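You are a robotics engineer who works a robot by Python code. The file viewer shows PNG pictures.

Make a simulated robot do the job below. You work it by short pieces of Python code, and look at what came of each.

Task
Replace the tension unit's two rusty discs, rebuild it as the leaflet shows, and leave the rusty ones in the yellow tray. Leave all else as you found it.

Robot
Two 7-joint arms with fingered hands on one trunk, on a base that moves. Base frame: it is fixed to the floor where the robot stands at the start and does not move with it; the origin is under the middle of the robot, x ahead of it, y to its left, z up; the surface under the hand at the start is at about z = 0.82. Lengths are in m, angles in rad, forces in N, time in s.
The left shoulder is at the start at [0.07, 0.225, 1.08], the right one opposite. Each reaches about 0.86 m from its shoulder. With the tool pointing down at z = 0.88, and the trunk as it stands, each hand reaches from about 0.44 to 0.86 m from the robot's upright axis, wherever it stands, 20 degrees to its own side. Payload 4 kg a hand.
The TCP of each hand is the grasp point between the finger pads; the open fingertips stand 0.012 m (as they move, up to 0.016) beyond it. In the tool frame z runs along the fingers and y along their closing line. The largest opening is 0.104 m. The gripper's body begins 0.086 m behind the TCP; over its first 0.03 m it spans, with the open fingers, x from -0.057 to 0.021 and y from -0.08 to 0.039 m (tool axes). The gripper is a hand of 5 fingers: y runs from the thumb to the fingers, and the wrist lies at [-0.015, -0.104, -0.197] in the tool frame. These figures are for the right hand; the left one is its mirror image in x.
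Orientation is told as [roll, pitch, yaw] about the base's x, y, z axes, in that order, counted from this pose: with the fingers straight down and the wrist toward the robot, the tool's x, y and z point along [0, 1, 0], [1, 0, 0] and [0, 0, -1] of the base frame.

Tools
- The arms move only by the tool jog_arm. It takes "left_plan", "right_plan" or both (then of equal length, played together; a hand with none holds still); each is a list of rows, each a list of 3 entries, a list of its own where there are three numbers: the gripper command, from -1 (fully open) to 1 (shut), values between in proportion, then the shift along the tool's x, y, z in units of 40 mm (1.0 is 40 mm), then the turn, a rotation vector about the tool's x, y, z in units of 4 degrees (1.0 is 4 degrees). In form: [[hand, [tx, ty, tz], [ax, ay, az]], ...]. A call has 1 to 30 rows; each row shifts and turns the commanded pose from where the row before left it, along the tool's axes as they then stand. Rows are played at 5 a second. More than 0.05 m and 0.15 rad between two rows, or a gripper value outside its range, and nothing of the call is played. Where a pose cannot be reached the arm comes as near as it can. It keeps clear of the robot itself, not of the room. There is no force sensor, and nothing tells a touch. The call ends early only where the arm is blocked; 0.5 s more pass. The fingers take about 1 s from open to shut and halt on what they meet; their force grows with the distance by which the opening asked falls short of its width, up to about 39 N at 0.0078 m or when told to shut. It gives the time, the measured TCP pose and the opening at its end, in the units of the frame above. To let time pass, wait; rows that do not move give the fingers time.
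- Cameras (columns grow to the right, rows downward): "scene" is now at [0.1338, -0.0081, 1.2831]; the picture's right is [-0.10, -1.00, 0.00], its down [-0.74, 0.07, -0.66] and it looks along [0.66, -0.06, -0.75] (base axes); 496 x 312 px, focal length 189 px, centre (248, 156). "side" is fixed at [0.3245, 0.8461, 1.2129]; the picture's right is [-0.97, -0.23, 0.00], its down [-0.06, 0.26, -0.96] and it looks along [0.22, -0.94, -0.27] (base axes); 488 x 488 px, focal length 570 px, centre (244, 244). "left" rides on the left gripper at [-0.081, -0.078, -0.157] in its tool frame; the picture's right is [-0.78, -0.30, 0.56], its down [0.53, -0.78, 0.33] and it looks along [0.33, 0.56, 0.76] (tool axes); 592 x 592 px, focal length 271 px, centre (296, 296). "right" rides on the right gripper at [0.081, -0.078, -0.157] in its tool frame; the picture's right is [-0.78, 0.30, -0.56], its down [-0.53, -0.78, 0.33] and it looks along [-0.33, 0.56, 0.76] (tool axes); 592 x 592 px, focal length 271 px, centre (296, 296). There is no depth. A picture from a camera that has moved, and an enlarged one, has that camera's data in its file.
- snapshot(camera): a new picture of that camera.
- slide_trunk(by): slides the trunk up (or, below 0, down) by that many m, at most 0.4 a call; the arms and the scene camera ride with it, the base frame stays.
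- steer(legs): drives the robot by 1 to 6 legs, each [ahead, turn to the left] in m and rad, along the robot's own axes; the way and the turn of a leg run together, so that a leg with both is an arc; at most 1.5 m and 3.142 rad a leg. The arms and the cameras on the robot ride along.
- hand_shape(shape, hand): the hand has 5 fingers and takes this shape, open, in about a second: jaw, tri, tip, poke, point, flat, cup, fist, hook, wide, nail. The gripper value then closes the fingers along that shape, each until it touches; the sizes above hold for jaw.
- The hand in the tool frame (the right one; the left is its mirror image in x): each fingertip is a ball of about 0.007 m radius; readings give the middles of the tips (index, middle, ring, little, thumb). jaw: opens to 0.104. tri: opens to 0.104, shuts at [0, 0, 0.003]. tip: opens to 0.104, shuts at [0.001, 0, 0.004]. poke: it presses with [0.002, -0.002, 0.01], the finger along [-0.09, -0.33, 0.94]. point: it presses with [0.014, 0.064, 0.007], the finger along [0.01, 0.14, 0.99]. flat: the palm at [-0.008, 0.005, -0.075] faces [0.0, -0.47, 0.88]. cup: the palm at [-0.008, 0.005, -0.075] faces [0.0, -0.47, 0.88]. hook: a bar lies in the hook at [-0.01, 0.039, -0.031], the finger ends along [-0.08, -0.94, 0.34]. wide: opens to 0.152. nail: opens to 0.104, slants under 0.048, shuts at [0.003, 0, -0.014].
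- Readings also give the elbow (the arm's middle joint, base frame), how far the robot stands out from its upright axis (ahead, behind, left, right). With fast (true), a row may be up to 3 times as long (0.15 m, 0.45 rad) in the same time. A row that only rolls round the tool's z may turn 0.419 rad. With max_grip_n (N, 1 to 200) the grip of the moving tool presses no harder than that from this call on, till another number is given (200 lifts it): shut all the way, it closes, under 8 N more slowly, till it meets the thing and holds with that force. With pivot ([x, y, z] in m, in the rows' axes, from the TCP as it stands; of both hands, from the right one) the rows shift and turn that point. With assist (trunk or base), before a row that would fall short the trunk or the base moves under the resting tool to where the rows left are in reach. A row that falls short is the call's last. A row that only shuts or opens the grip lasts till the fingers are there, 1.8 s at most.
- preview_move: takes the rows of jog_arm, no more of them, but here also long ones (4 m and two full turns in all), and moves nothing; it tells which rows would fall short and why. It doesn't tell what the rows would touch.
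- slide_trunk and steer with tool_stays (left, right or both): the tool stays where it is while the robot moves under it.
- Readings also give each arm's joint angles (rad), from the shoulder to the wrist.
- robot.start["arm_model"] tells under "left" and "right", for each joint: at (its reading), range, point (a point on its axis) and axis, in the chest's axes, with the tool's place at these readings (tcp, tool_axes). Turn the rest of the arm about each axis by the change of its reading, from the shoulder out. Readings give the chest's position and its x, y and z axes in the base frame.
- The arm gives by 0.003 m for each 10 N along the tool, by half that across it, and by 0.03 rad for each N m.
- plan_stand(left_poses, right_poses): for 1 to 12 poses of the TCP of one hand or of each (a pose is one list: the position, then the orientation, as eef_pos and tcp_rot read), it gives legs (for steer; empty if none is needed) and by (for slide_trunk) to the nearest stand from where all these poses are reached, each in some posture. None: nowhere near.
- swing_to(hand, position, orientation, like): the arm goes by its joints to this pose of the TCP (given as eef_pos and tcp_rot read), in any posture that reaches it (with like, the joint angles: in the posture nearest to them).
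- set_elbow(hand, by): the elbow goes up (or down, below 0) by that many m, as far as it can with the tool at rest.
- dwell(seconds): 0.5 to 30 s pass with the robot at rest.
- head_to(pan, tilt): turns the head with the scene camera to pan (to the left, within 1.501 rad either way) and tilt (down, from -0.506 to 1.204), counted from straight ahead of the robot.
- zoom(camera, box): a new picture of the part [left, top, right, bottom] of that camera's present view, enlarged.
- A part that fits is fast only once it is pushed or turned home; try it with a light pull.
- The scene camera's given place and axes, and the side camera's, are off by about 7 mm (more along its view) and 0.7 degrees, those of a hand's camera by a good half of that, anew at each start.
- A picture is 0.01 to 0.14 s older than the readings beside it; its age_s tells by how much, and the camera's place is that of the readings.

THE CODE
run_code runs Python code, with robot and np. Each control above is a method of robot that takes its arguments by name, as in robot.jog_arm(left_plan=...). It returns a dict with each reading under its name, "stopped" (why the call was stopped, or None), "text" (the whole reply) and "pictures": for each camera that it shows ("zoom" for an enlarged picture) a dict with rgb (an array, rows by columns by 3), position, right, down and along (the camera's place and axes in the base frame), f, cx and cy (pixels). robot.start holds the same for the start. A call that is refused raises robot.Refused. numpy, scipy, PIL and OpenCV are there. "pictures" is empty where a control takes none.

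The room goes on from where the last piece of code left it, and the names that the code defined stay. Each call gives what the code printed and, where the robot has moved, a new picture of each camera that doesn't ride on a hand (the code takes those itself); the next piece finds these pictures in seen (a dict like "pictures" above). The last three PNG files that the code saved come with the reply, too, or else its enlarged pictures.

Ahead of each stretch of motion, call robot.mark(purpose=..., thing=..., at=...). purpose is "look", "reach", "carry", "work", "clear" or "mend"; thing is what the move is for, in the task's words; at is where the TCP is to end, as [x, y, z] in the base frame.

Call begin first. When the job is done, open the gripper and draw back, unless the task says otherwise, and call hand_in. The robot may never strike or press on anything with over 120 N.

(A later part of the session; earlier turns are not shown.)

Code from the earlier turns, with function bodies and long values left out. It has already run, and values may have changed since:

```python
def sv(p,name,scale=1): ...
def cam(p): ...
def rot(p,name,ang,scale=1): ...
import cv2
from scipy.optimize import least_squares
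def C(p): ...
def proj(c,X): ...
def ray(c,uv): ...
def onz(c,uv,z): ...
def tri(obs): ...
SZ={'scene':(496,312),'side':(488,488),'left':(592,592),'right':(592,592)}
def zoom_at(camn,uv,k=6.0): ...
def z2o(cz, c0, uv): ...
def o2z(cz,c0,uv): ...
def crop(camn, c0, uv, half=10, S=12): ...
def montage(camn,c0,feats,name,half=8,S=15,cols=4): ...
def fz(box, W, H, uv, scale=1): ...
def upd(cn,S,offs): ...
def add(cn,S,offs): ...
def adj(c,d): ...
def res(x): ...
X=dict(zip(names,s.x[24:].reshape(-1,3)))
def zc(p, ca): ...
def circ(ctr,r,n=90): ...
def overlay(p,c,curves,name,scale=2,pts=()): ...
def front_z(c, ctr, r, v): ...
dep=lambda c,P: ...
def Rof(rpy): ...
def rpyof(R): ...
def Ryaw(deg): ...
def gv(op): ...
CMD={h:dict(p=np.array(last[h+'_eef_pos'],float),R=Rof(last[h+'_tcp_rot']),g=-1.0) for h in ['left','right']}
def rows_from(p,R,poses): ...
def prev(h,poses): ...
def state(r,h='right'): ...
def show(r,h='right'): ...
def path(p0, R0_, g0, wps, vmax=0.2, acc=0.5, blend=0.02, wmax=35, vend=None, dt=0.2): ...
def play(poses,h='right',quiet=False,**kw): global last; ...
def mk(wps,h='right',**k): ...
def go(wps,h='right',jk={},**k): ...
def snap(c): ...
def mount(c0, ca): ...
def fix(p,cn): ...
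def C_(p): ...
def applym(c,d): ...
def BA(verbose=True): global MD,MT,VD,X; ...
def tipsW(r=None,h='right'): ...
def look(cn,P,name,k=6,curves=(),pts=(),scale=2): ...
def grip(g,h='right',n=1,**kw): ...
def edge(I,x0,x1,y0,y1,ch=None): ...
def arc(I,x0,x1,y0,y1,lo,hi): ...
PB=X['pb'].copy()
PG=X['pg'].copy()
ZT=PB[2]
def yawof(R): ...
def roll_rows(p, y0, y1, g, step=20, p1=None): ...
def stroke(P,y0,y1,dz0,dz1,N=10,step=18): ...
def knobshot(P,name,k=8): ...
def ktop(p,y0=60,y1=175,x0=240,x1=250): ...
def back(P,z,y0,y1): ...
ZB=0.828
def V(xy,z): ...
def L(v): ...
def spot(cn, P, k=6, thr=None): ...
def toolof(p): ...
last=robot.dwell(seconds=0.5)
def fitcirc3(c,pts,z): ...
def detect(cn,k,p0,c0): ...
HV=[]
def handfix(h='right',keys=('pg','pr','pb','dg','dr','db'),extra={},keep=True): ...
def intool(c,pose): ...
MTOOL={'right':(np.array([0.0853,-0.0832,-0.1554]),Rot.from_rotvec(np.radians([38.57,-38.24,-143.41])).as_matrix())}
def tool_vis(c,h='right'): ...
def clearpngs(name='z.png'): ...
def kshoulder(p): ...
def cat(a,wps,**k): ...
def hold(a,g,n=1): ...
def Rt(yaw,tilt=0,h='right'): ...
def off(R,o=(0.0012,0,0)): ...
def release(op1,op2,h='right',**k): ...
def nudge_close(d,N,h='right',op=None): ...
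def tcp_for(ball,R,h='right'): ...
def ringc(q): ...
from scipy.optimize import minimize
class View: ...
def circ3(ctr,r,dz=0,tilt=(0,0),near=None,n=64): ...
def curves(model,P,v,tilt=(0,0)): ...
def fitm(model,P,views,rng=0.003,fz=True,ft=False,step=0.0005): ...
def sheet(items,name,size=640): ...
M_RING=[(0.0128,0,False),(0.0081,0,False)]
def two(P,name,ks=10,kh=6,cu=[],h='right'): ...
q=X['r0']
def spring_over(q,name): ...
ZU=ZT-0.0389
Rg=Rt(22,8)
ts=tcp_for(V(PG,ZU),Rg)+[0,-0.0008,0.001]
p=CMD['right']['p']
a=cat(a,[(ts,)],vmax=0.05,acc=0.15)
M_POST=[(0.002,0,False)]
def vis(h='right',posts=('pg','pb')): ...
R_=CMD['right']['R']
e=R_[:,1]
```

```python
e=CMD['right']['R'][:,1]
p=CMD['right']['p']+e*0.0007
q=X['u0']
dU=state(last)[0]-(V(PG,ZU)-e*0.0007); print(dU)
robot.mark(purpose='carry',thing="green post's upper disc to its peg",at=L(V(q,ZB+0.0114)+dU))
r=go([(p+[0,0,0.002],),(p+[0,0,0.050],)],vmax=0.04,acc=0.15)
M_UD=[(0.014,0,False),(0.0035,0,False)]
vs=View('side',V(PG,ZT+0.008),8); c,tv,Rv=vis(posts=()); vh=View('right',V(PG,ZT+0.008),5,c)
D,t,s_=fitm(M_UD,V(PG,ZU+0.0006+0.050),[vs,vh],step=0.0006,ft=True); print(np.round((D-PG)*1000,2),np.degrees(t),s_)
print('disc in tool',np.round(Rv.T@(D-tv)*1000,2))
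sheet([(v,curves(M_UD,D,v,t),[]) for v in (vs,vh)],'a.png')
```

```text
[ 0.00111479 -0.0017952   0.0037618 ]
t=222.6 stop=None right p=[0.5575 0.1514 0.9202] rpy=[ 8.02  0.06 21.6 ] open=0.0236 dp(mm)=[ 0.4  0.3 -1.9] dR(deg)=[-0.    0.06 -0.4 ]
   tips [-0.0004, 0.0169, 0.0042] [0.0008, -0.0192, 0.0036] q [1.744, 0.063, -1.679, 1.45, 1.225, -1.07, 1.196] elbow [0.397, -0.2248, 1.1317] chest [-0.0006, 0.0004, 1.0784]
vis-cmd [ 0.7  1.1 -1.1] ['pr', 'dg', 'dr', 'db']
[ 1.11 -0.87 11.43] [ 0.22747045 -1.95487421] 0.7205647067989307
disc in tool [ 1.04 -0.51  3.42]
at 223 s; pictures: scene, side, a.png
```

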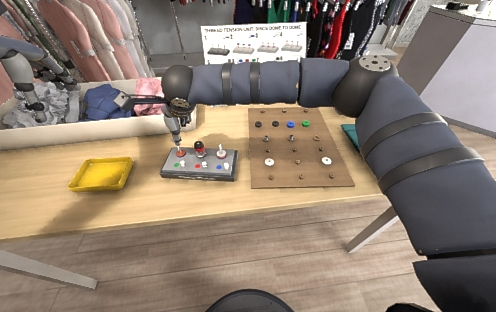

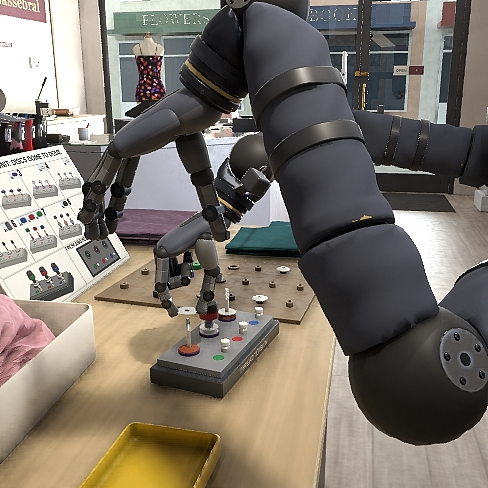

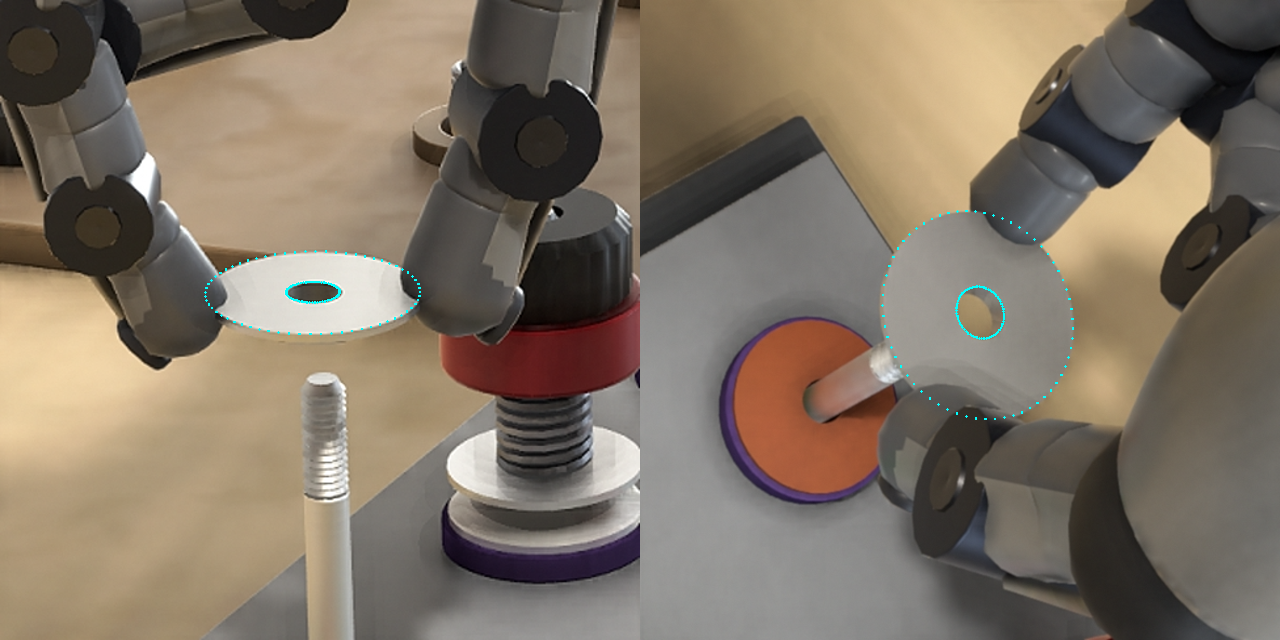

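```python
DT=Rv.T@(D-tv)
R_=Rg; hv=V(q,ZB+0.012+0.007)-R_@DT+[0,-0.001,0.0005]
a=mk([(V(PG+[0.02,-0.02,0],0.945),),(V(hv+[0.01,0.10,0],0.94),),(V(hv,0.90),),(V(hv,0.87),),(hv,)],vmax=0.2,acc=0.3)
r=play(a)
M_PEG=[(0.0069,-0.0041,False),(0.0019,0,False),(0.007,-0.012,True)]
def landmark(cn,k,c0,model,k_=6,rng=0.003):
    P=X[k]; uv=proj(c0,P); W,H=SZ[cn]
    if not(20<uv[0]<W-20 and 20<uv[1]<H-20) or dep(c0,P)<0.05: return None
    v=View(cn,P,k_,c0); Q,_,s_=fitm(model,P,[v],rng=rng,fz=False,step=0.0004); return proj(c0,Q),s_,Q-P,v,Q
p0=snap('right'); c0=fix(p0,'right'); sv(p0,'b.png',1.5)
items=[]
for k in ['n0','n1','m1','u1','u0','n2']:
    o=landmark('right',k,c0,M_PEG)
    if o: print(k,round(o[1],2),np.round(o[2]*1000,2)); items.append((o[3],curves(M_PEG,o[4],o[3]),[]))
sheet(items,'a.png',400)
c,tv,Rv=vis(posts=())
```

```text
t=225.7 stop=None right p=[ 0.5635 -0.1254  0.8498] rpy=[ 8.02  0.06 21.6 ] open=0.0222 dp(mm)=[-1.8 -0.  -0.9] dR(deg)=[-0.    0.06 -0.4 ]
   tips [0.0006, 0.0179, 0.0036] [0.0017, -0.0186, 0.0028] q [1.609, 0.827, -1.745, 1.855, 1.183, -0.853, 0.857] elbow [0.3065, -0.4552, 1.0874] chest [0.0004, -0.0003, 1.0832]
n0 0.55 [-0.35  0.49  0.  ]
m1 0.58 [-0.6   0.36  0.  ]
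u1 0.59 [-0.47  0.21  0.  ]
u0 0.42 [2.23 1.91 0.  ]
vis-cmd [-0.2  1.3 -2.2] []
at 226 s; pictures: scene, side, b.png, a.png
```

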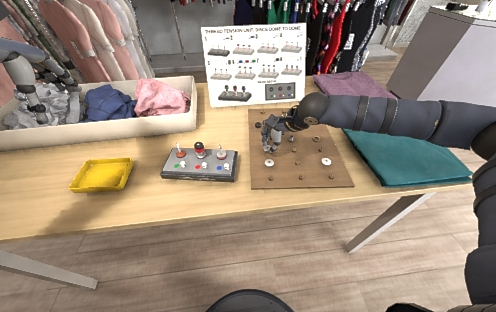

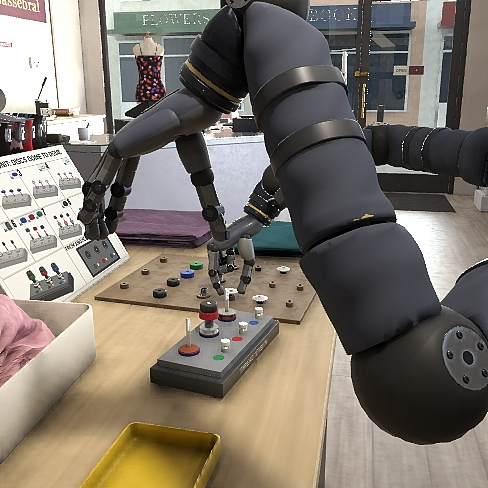

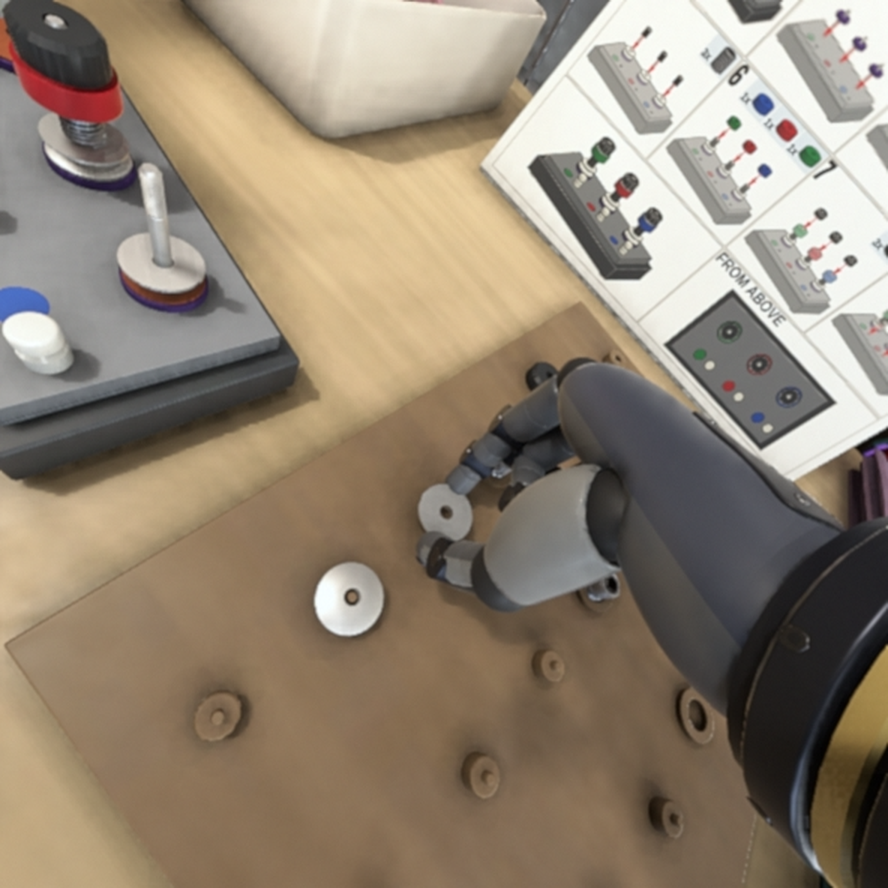

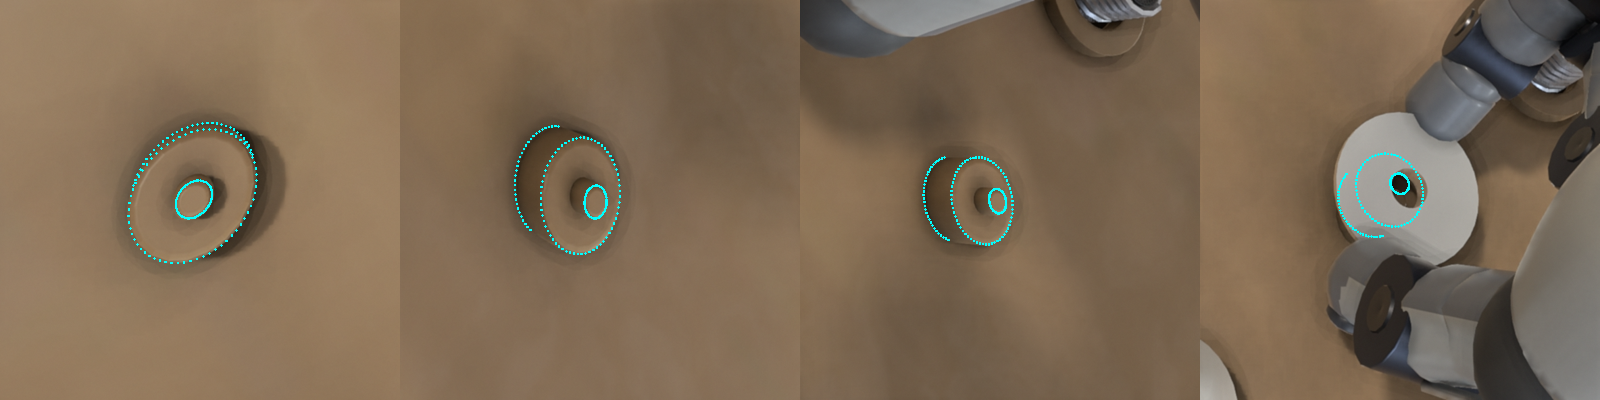

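```python
from matplotlib.path import Path as MPath
```

```text
Traceback (most recent call last):
  File "code54", line 2, in <module>
    from matplotlib.path import Path as MPath
ModuleNotFoundError: No module named 'matplotlib'
at 226 s; pictures: none, as the robot has not moved
```

```python
HP=np.array([(262,360),(268,305),(292,295),(365,232),(405,228),(565,338),(600,335),(600,600),(508,600),(472,475),(405,398),(335,422),(268,398)],np.float32)
def masked(h,uv):
    u=(uv[0] if h=='right' else 592-uv[0],uv[1]); return cv2.pointPolygonTest(HP,(float(u[0]),float(u[1])),False)>=0
LM={k:M_PEG for k in ['n0','n1','n2','m1','u0','u1','u2']}
LM['r2']=M_RING
LM['f0']=[(0.0069,0,False),(0.0032,0,False),(0.007,-0.009,True)]
BARE=set()
def pose(h='right',verbose=True):
    p0=snap(h); c0=fix(p0,h); obs={}; w={}
    for k in ['dg','dr','db','pr']:
        if dep(c0,X[k])>0.05 and not masked(h,proj(c0,X[k])):
            o=detect(h,k,p0,c0)
            if o is not None: obs[k]=o
    for k,m in list(LM.items())+[(k,[(0.002,0,False),(0.003,-0.0012,True)]) for k in BARE]:
        if dep(c0,X[k])>0.05 and not masked(h,proj(c0,X[k])):
            o=landmark(h,k,c0,m,rng=0.0024)
            if o and o[1]>0.42: obs[k]=o[0]
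    def res(d):
        c=adj(c0,d); return np.r_[np.concatenate([(proj(c,X[k])-obs[k])/0.2 for k in obs]+[[]]),d[:3]/0.001,d[3:]/0.0025]
    s=least_squares(res,np.zeros(6),x_scale=0.001,loss='soft_l1'); c=adj(c0,s.x)
    HV.append(dict(cam=h,c=C_(p0),obs=obs,cmd=(CMD[h]['p'].copy(),CMD[h]['R'].copy()),read=state(last,h),fit=c))
    tv,Rv=tool_vis(c,h) if h in MTOOL else state(last,h)
    if verbose: print('pose',{k:round(float(np.linalg.norm(proj(c,X[k])-obs[k])),2) for k in obs},'vis-cmd',np.round((tv-CMD[h]['p'])*1000,1),'read-cmd',np.round((state(last,h)[0]-CMD[h]['p'])*1000,1))
    return c,tv,Rv
def part(model,guess,name,target=None,tmodel=None,h='right',ft=True,rng=0.003,ks=9,use=('side','hand')):
    c,tv,Rv=pose(h); views=[]
    if 'side' in use: views.append(View('side',guess-[0,0,0.004],ks))
    views.append(View(h,guess,5.5,c))
    D,t,s_=fitm(model,guess,views,step=0.0006,ft=ft,rng=rng)
    print('part',np.round(D,4),'tilt',np.round(np.degrees(t),1),'score',round(s_,2),'in tool',np.round(Rv.T@(D-tv)*1000,2), 'vs target' ,None if target is None else np.round((D-target)*1000,2))
    sheet([(v,curves(model,D,v,t)+(curves(tmodel,target,v) if tmodel else []),[]) for v in views],name)
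    return D,t,Rv.T@(D-tv)
D,t,DT2=part(M_UD,V(q,ZB+0.018),'a.png',X['u0'],M_PEG)
```

```text
pose {'n0': 0.06, 'm1': 0.12, 'u1': 0.07, 'u2': 0.46, 'r2': 0.33} vis-cmd [ 0.2  1.  -2.2] read-cmd [-1.8 -0.  -0.9]
part [ 0.5644 -0.1224  0.8457] tilt [-0.3 -1.7] score 0.85 in tool [ 1.83 -0.3   3.11] vs target [0.11 0.79 5.64]
at 226 s; pictures: a.png
```

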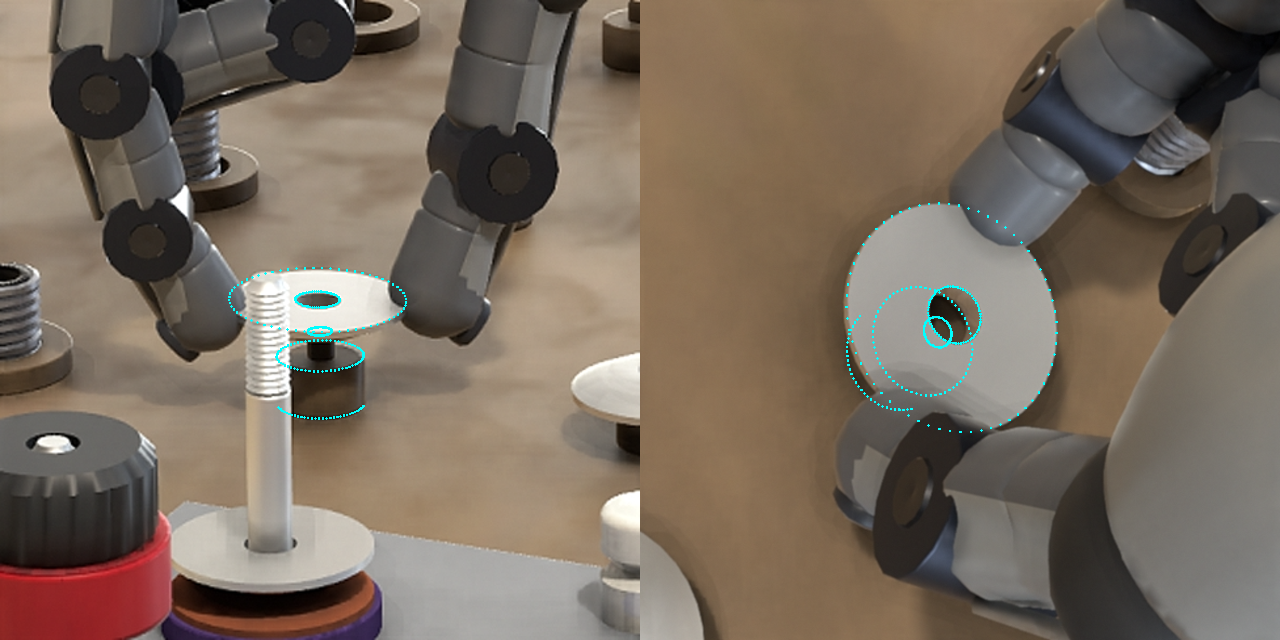

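```python
p=CMD['right']['p']+[-0.0001,-0.0006,0]
r=go([(p-[0,0,0.001],),(p-[0,0,0.0055],)],vmax=0.012,acc=0.08)
D,t,_=part(M_UD,V(q,ZB+0.0125),'a.png',X['u0'],M_PEG,rng=0.0018)
```

```text
t=226.8 stop=None right p=[ 0.5641 -0.1255  0.8429] rpy=[ 8.02  0.06 21.6 ] open=0.0235 dp(mm)=[-1.1  0.5 -2.3] dR(deg)=[-0.    0.06 -0.4 ]
   tips [0.0019, 0.0176, 0.004] [0.0005, -0.0202, 0.0025] q [1.597, 0.827, -1.747, 1.852, 1.173, -0.846, 0.859] elbow [0.3076, -0.4547, 1.0855] chest [0.0004, -0.0005, 1.0832]
pose {'n0': 0.03, 'm1': 0.06, 'u1': 0.07, 'u2': 0.2, 'r2': 0.36} vis-cmd [ 0.5  1.  -1.8] read-cmd [-1.1  0.5 -2.3]
part [ 0.5644 -0.1236  0.8404] tilt [ 0.5 -3.4] score 0.86 in tool [ 1.37 -0.71  3.24] vs target [ 0.15 -0.42  0.38]
at 227 s; pictures: scene, side, a.png
```

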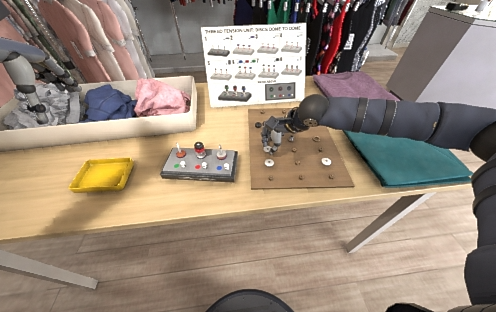

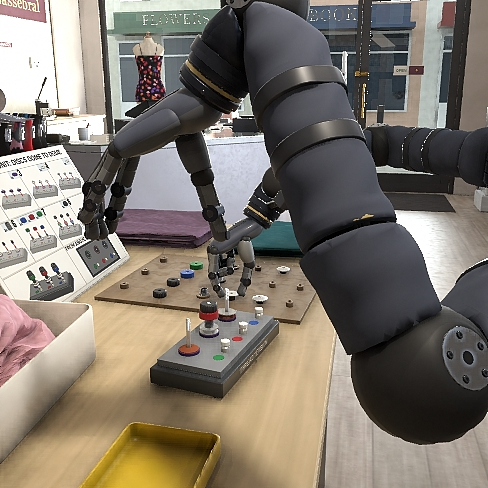

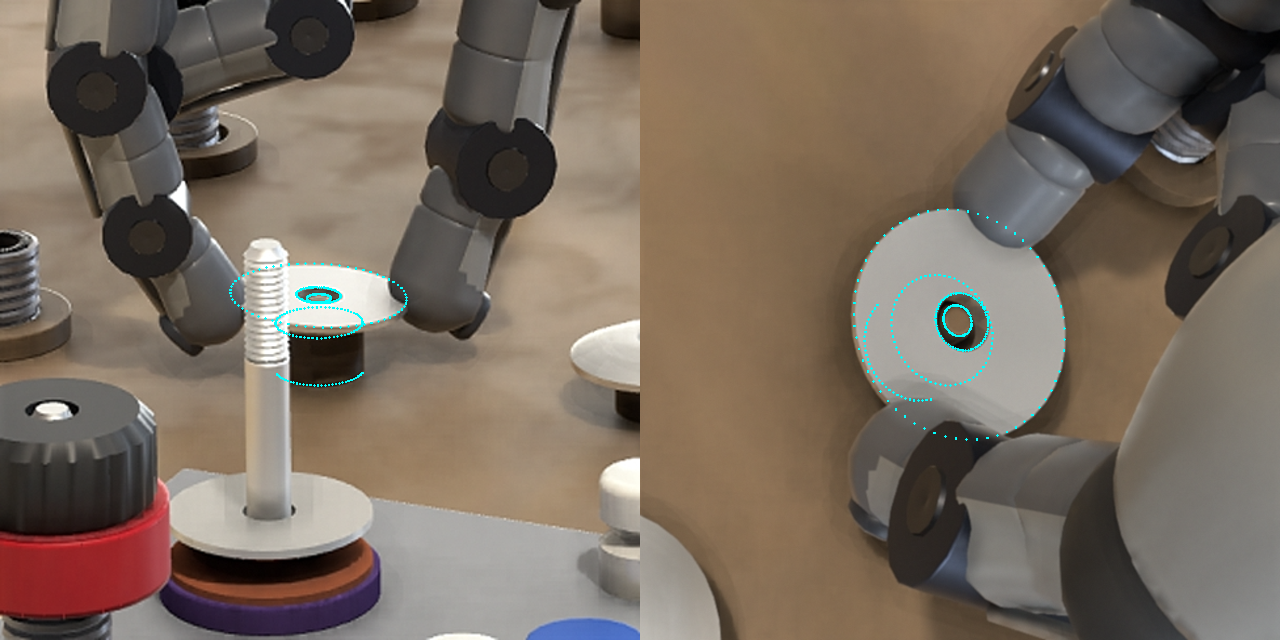

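```python
release(0.030,0.039)
BARE={'pg','pb'}; LM.pop('u0')
Rb=Rt(18,8); tb0=tcp_for(V(PB,ZU),Rb); ts=tb0+[0.0003,-0.0015,0.0011]
robot.mark(purpose='reach',thing="blue post's upper disc",at=L(tb0))
p=CMD['right']['p']
a=mk([(V(p,0.90),),(V(PB+[0.01,-0.06,0],0.945),Rb,gv(0.040)),(V(ts,0.940),Rb),(V(ts,0.915),Rb)],vmax=0.2,acc=0.3)
a=cat(a,[(ts,)],vmax=0.05,acc=0.15)
r=play(a); c,tv,Rv=pose(); print('tool - wanted',np.round((tv-tb0)*1000,1))
e=Rb[:,1]
_=look('side',V(PB,ZU+0.008),'a.png',8,pts=[V(PB,ZU)+s*e*d for s in (1,-1) for d in (0.014,0.020)])
_=look('side',V(q,ZB+0.012),'b.png',10,scale=1)
```

```text
t=232.3 stop=None right p=[0.5333 0.0258 0.8721] rpy=[ 8.08 -0.11 17.99] open=0.0377 dp(mm)=[-0.5  0.6  0.1] dR(deg)=[ 0.11 -0.08 -0.01]
   tips [0.0, 0.0261, 0.0034] [0.0002, -0.0277, 0.0033] q [1.674, 0.435, -1.745, 1.848, 1.038, -1.054, 1.335] elbow [0.3751, -0.3411, 1.1063] chest [-0.0001, -0.0006, 1.0823]
pose {'dg': 0.02, 'dr': 0.07, 'db': 0.07} vis-cmd [ 0.5  1.  -0.9] read-cmd [-0.5  0.6  0.1]
tool - wanted [ 0.8 -0.5  0.2]
at 232 s; pictures: scene, side, a.png, b.png
```

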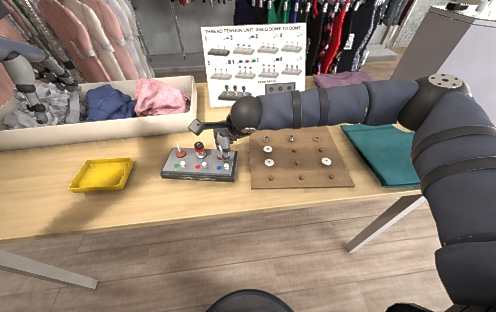

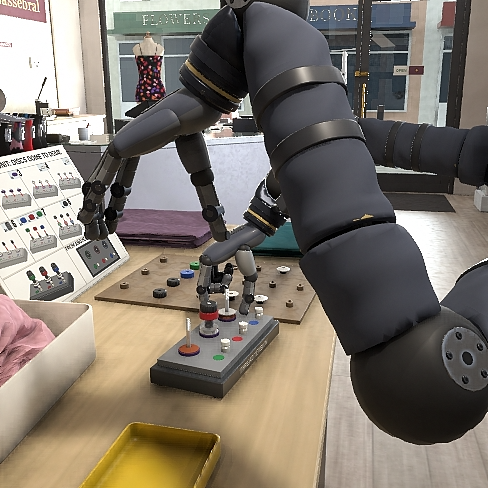

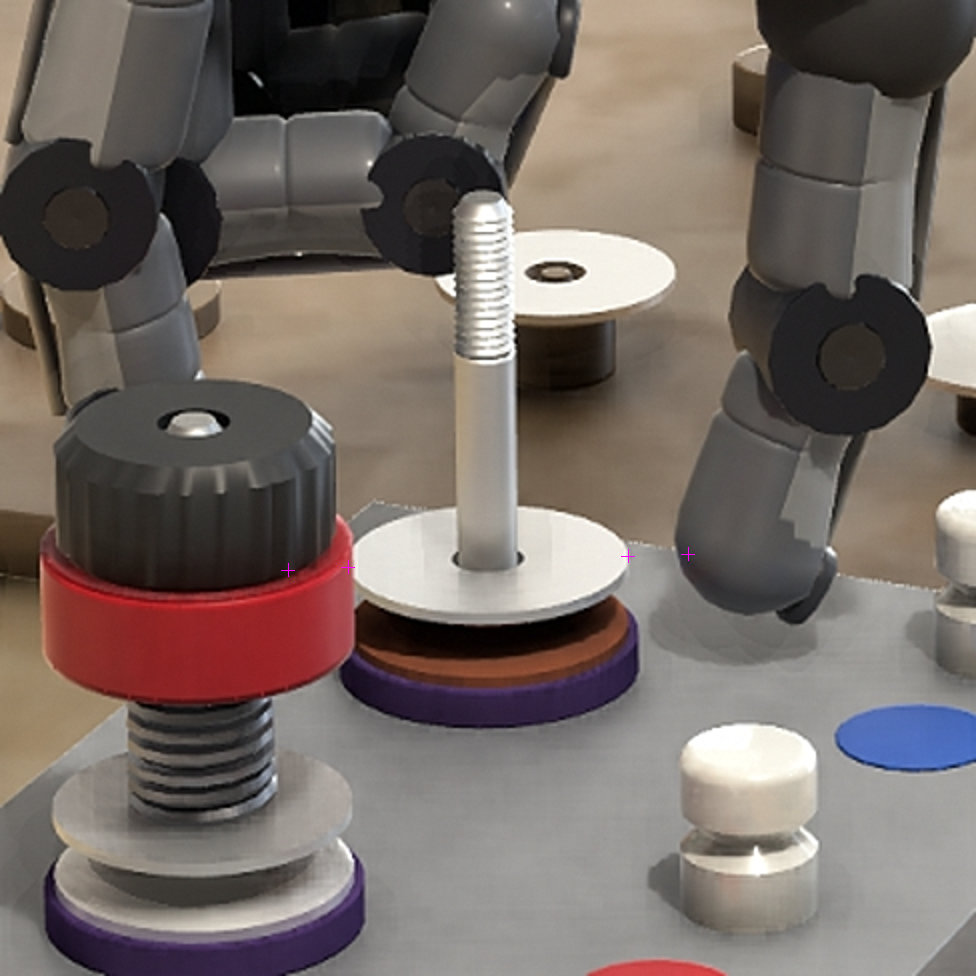

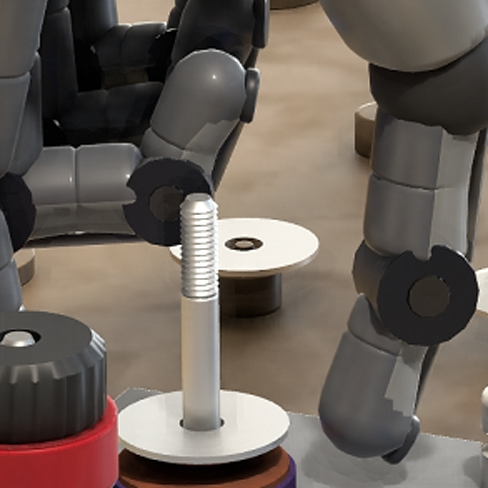

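```python
r=nudge_close([-0.0002,0.0004,-0.0007],4)
_=look('side',V(PB,ZU+0.008),'b.png',8,scale=1.3)
q=X['u1']
robot.mark(purpose='carry',thing="blue post's upper disc to its peg",at=L(V(q,ZB+0.0157)))
p=CMD['right']['p'].copy()
r=go([(p+[0,0,0.050],)],vmax=0.04,acc=0.15)
D,t,DT=part(M_UD,V(PB,ZU+0.0506),'a.png',PB,M_POST)
```

```text
t=233.8 stop=None right p=[0.5332 0.0262 0.8704] rpy=[ 8.08 -0.11 17.99] open=0.0193 dp(mm)=[-0.4  0.6 -0.9] dR(deg)=[ 0.11 -0.08 -0.01]
   tips [0.0012, 0.0132, 0.0022] [0.0005, -0.018, 0.0036] q [1.67, 0.431, -1.745, 1.85, 1.033, -1.056, 1.34] elbow [0.3765, -0.3447, 1.1121] chest [-0.0005, -0.0008, 1.0823]
t=235.9 stop=None right p=[0.5328 0.0262 0.9204] rpy=[ 8.08 -0.11 17.99] open=0.0015 dp(mm)=[-0.8  0.6 -0.9] dR(deg)=[ 0.11 -0.08 -0.01]
   tips [0.0009, 0.008, 0.004] [-0.0001, -0.0102, 0.0027] q [1.768, 0.438, -1.696, 1.847, 1.166, -1.101, 1.285] elbow [0.3718, -0.3473, 1.1352] chest [0.0005, 0.0006, 1.0805]
pose {'dg': 0.05, 'dr': 0.06, 'db': 0.04, 'n0': 0.11, 'm1': 0.06, 'u1': 0.19, 'pg': 0.07} vis-cmd [ 0.4  0.9 -0.8] read-cmd [-0.8  0.6 -0.9]
part [0.5331 0.0269 0.9193] tilt [0.6 1. ] score 0.26 in tool [ 0.54 -0.71  1.28] vs target [ 1.000e-02 -1.030e+00  1.304e+01]
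at 236 s; pictures: scene, side, b.png, a.png
```

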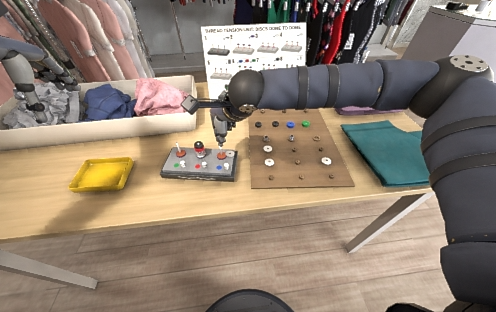

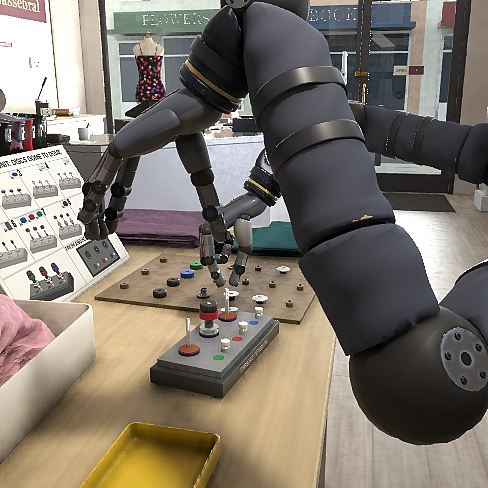

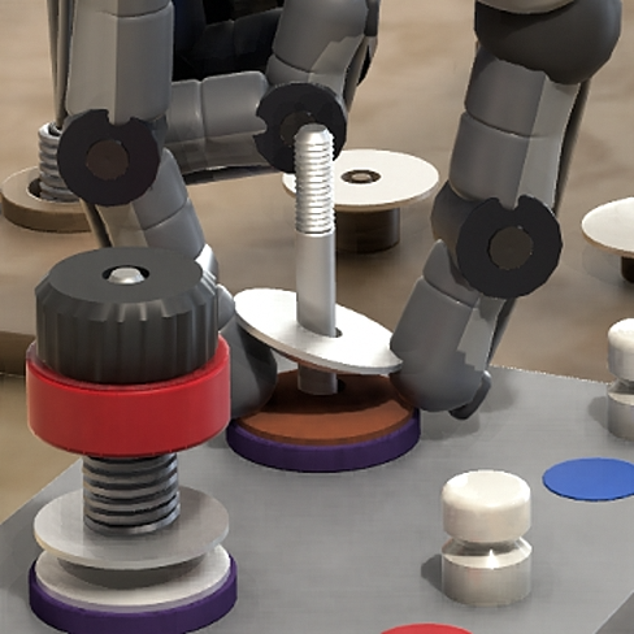

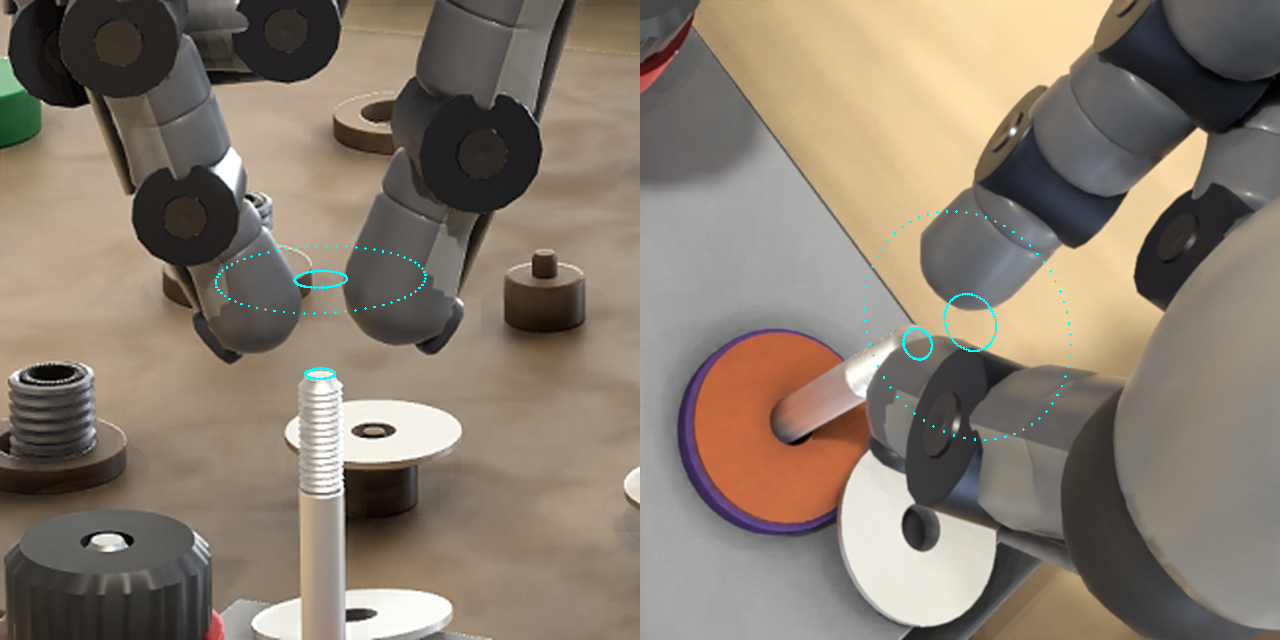

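```python
c,tv,Rv=pose()
vs=View('side',V(PB+[0,-0.03,0],0.86),10); vc=View('scene',V(PB+[0,-0.025,0],0.86),9); vh=View('right',V(PB+[0,-0.028,0],0.86),5,c)
sv(vs.p,'a.png',2); sv(vc.p,'b.png',2); sv(vh.p,'c.png',1.5)
```

```text
pose {'dg': 0.05, 'dr': 0.06, 'db': 0.04, 'n0': 0.11, 'm1': 0.07, 'u1': 0.19, 'pg': 0.07} vis-cmd [ 0.4  0.9 -0.8] read-cmd [-0.8  0.6 -0.9]
at 236 s; pictures: a.png, b.png, c.png
```

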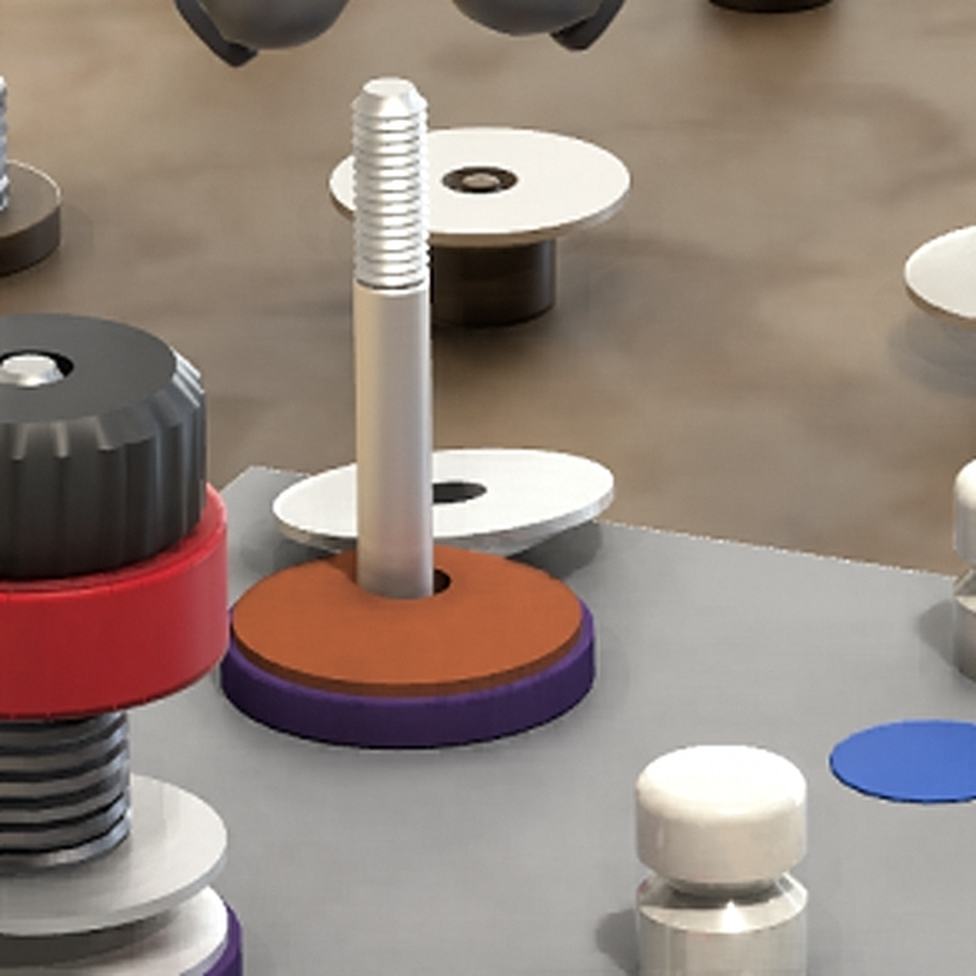

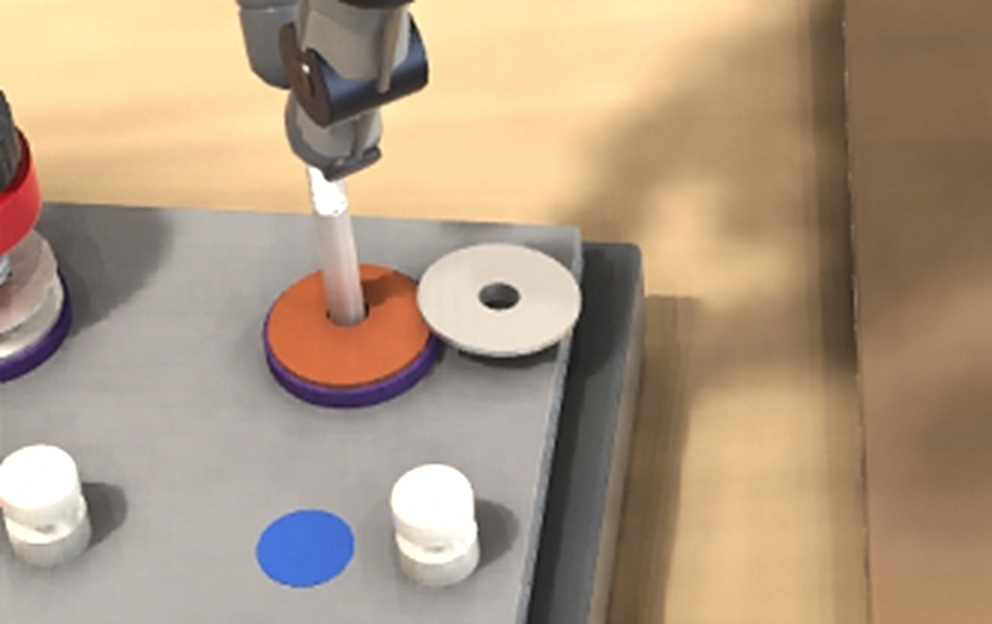

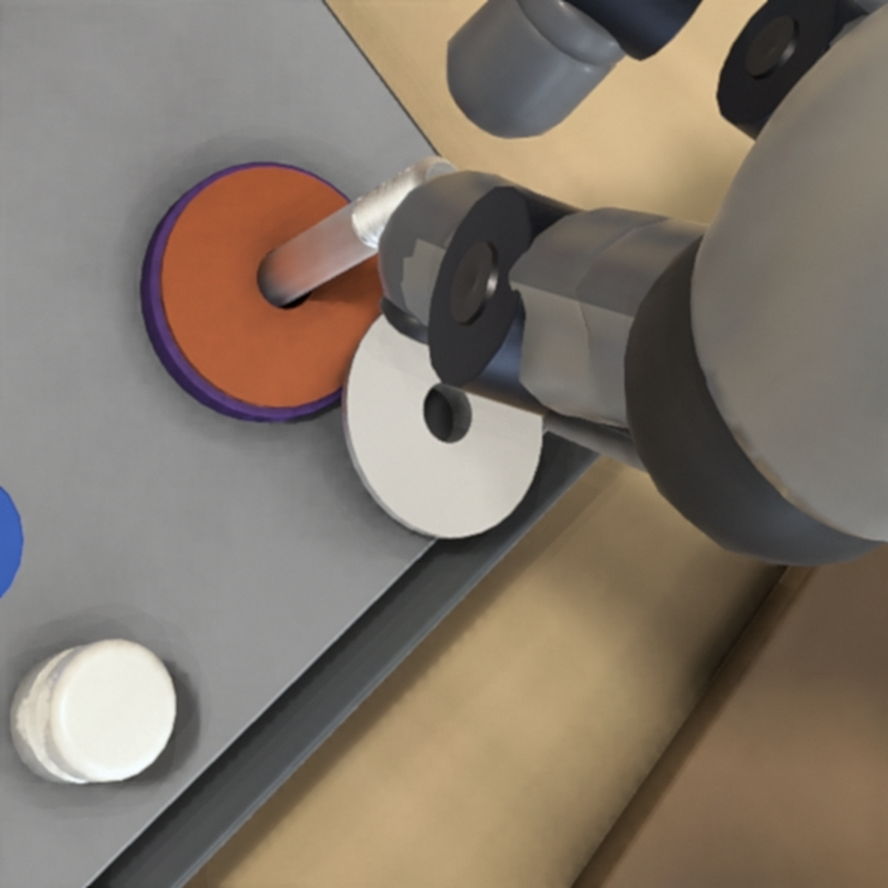

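```python
D0,t0_,s_=fitm(M_UD,V(PB+[0,-0.027,0],0.8605),[vs,vh],step=0.0007,rng=0.0042,ft=True)
def refit(model,D,t,views):
    f=lambda x:-sum(v.score(cu) for v in views for cu in curves(model,D+x[:3]*0.001,v,x[3:]*0.05))
    best=None
    for t1 in [t/0.05,(2,0),(-2,0),(0,2),(0,-2),(2,2),(2,-2),(-2,2),(-2,-2)]:
        x0=np.r_[0,0,0,t1]; s=minimize(f,x0,method='Nelder-Mead',options=dict(initial_simplex=np.vstack([x0,x0+0.7*np.eye(5)]),xatol=0.01,fatol=1e-4))
        if best is None or s.fun<best.fun: best=s
    return D+best.x[:3]*0.001,best.x[3:]*0.05,-best.fun/len(model)/len(views)
g0=tri([(vs.c,(449/2,492/2)),(vh.c,(447/1.5,412/1.5))])[0]
D0,t0_,s_=refit(M_UD,g0,np.zeros(2),[vs,vh]); print(D0,np.degrees(t0_),s_,D0-PB)
sheet([(v,curves(M_UD,D0,v,t0_),[]) for v in (vs,vh)],'a.png')
robot.mark(purpose='mend',thing="the upper disc that slipped on to the plate",at=L(V(D0,0.866)))
r=robot.hand_shape(shape='nail',hand='right'); CMD['right']['g']=-1.0; last=r; show(r)
Rn=Rt(5,0)
r=go([(V(PB+[0,-0.008,0],0.930),Rt(14,5),gv(0.06)),(V(D0,0.925),Rn,gv(0.040)),(V(D0,0.912),Rn,gv(0.038))],vmax=0.06,acc=0.15)
r=play([(CMD['right']['p'],Rn,gv(0.038))]); print(r['right_fingertips'])
_=look('side',V(D0,0.912),'b.png',8)
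_=look('right',V(D0,0.89),'c.png',4,scale=1.5)
```

```text
[0.53563023 0.0020815  0.86106208] [6.25922754 5.57491525] 0.787611584712665 [ 0.00257861 -0.02583513 -0.04517612]
t=236.8 stop=None right p=[0.5325 0.0264 0.9202] rpy=[ 8.08 -0.11 17.99] open=0.0937 dp(mm)=[-1.1  0.8 -1.1] dR(deg)=[ 0.11 -0.08 -0.01]
   tips [-0.0002, 0.0524, 0.0046] [0.0002, -0.0575, 0.0015] q [1.766, 0.438, -1.696, 1.847, 1.166, -1.101, 1.285] elbow [0.3718, -0.3473, 1.1352] chest [0.0004, 0.0006, 1.0805]
t=238.5 stop=None right p=[0.536  0.0019 0.9104] rpy=[-0.06  0.17  4.87] open=0.0393 dp(mm)=[ 0.4 -0.2 -1.6] dR(deg)=[-0.07  0.17 -0.13]
   tips [0.0019, 0.0259, -0.0141] [0.0007, -0.0273, -0.0151] q [1.826, 0.361, -1.766, 1.848, 1.122, -1.316, 1.501] elbow [0.3768, -0.3243, 1.1585] chest [0.0004, -0.0004, 1.0783]
t=238.9 stop=None right p=[0.536  0.0019 0.9104] rpy=[-0.06  0.17  4.87] open=0.0382 dp(mm)=[ 0.4 -0.2 -1.6] dR(deg)=[-0.07  0.17 -0.13]
   tips [0.0012, 0.0268, -0.0141] [0.0007, -0.0273, -0.0151] q [1.826, 0.361, -1.766, 1.848, 1.122, -1.316, 1.501] elbow [0.3768, -0.3243, 1.1585] chest [0.0005, -0.0004, 1.0783]
[[0.0012, 0.0268, -0.0141], [-0.0084, -0.0036, -0.0472], [-0.0236, -0.0062, -0.0546], [-0.0356, -0.0077, -0.0601], [0.0007, -0.0273, -0.0151]]
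at 239 s; pictures: scene, side, a.png, b.png, c.png
```

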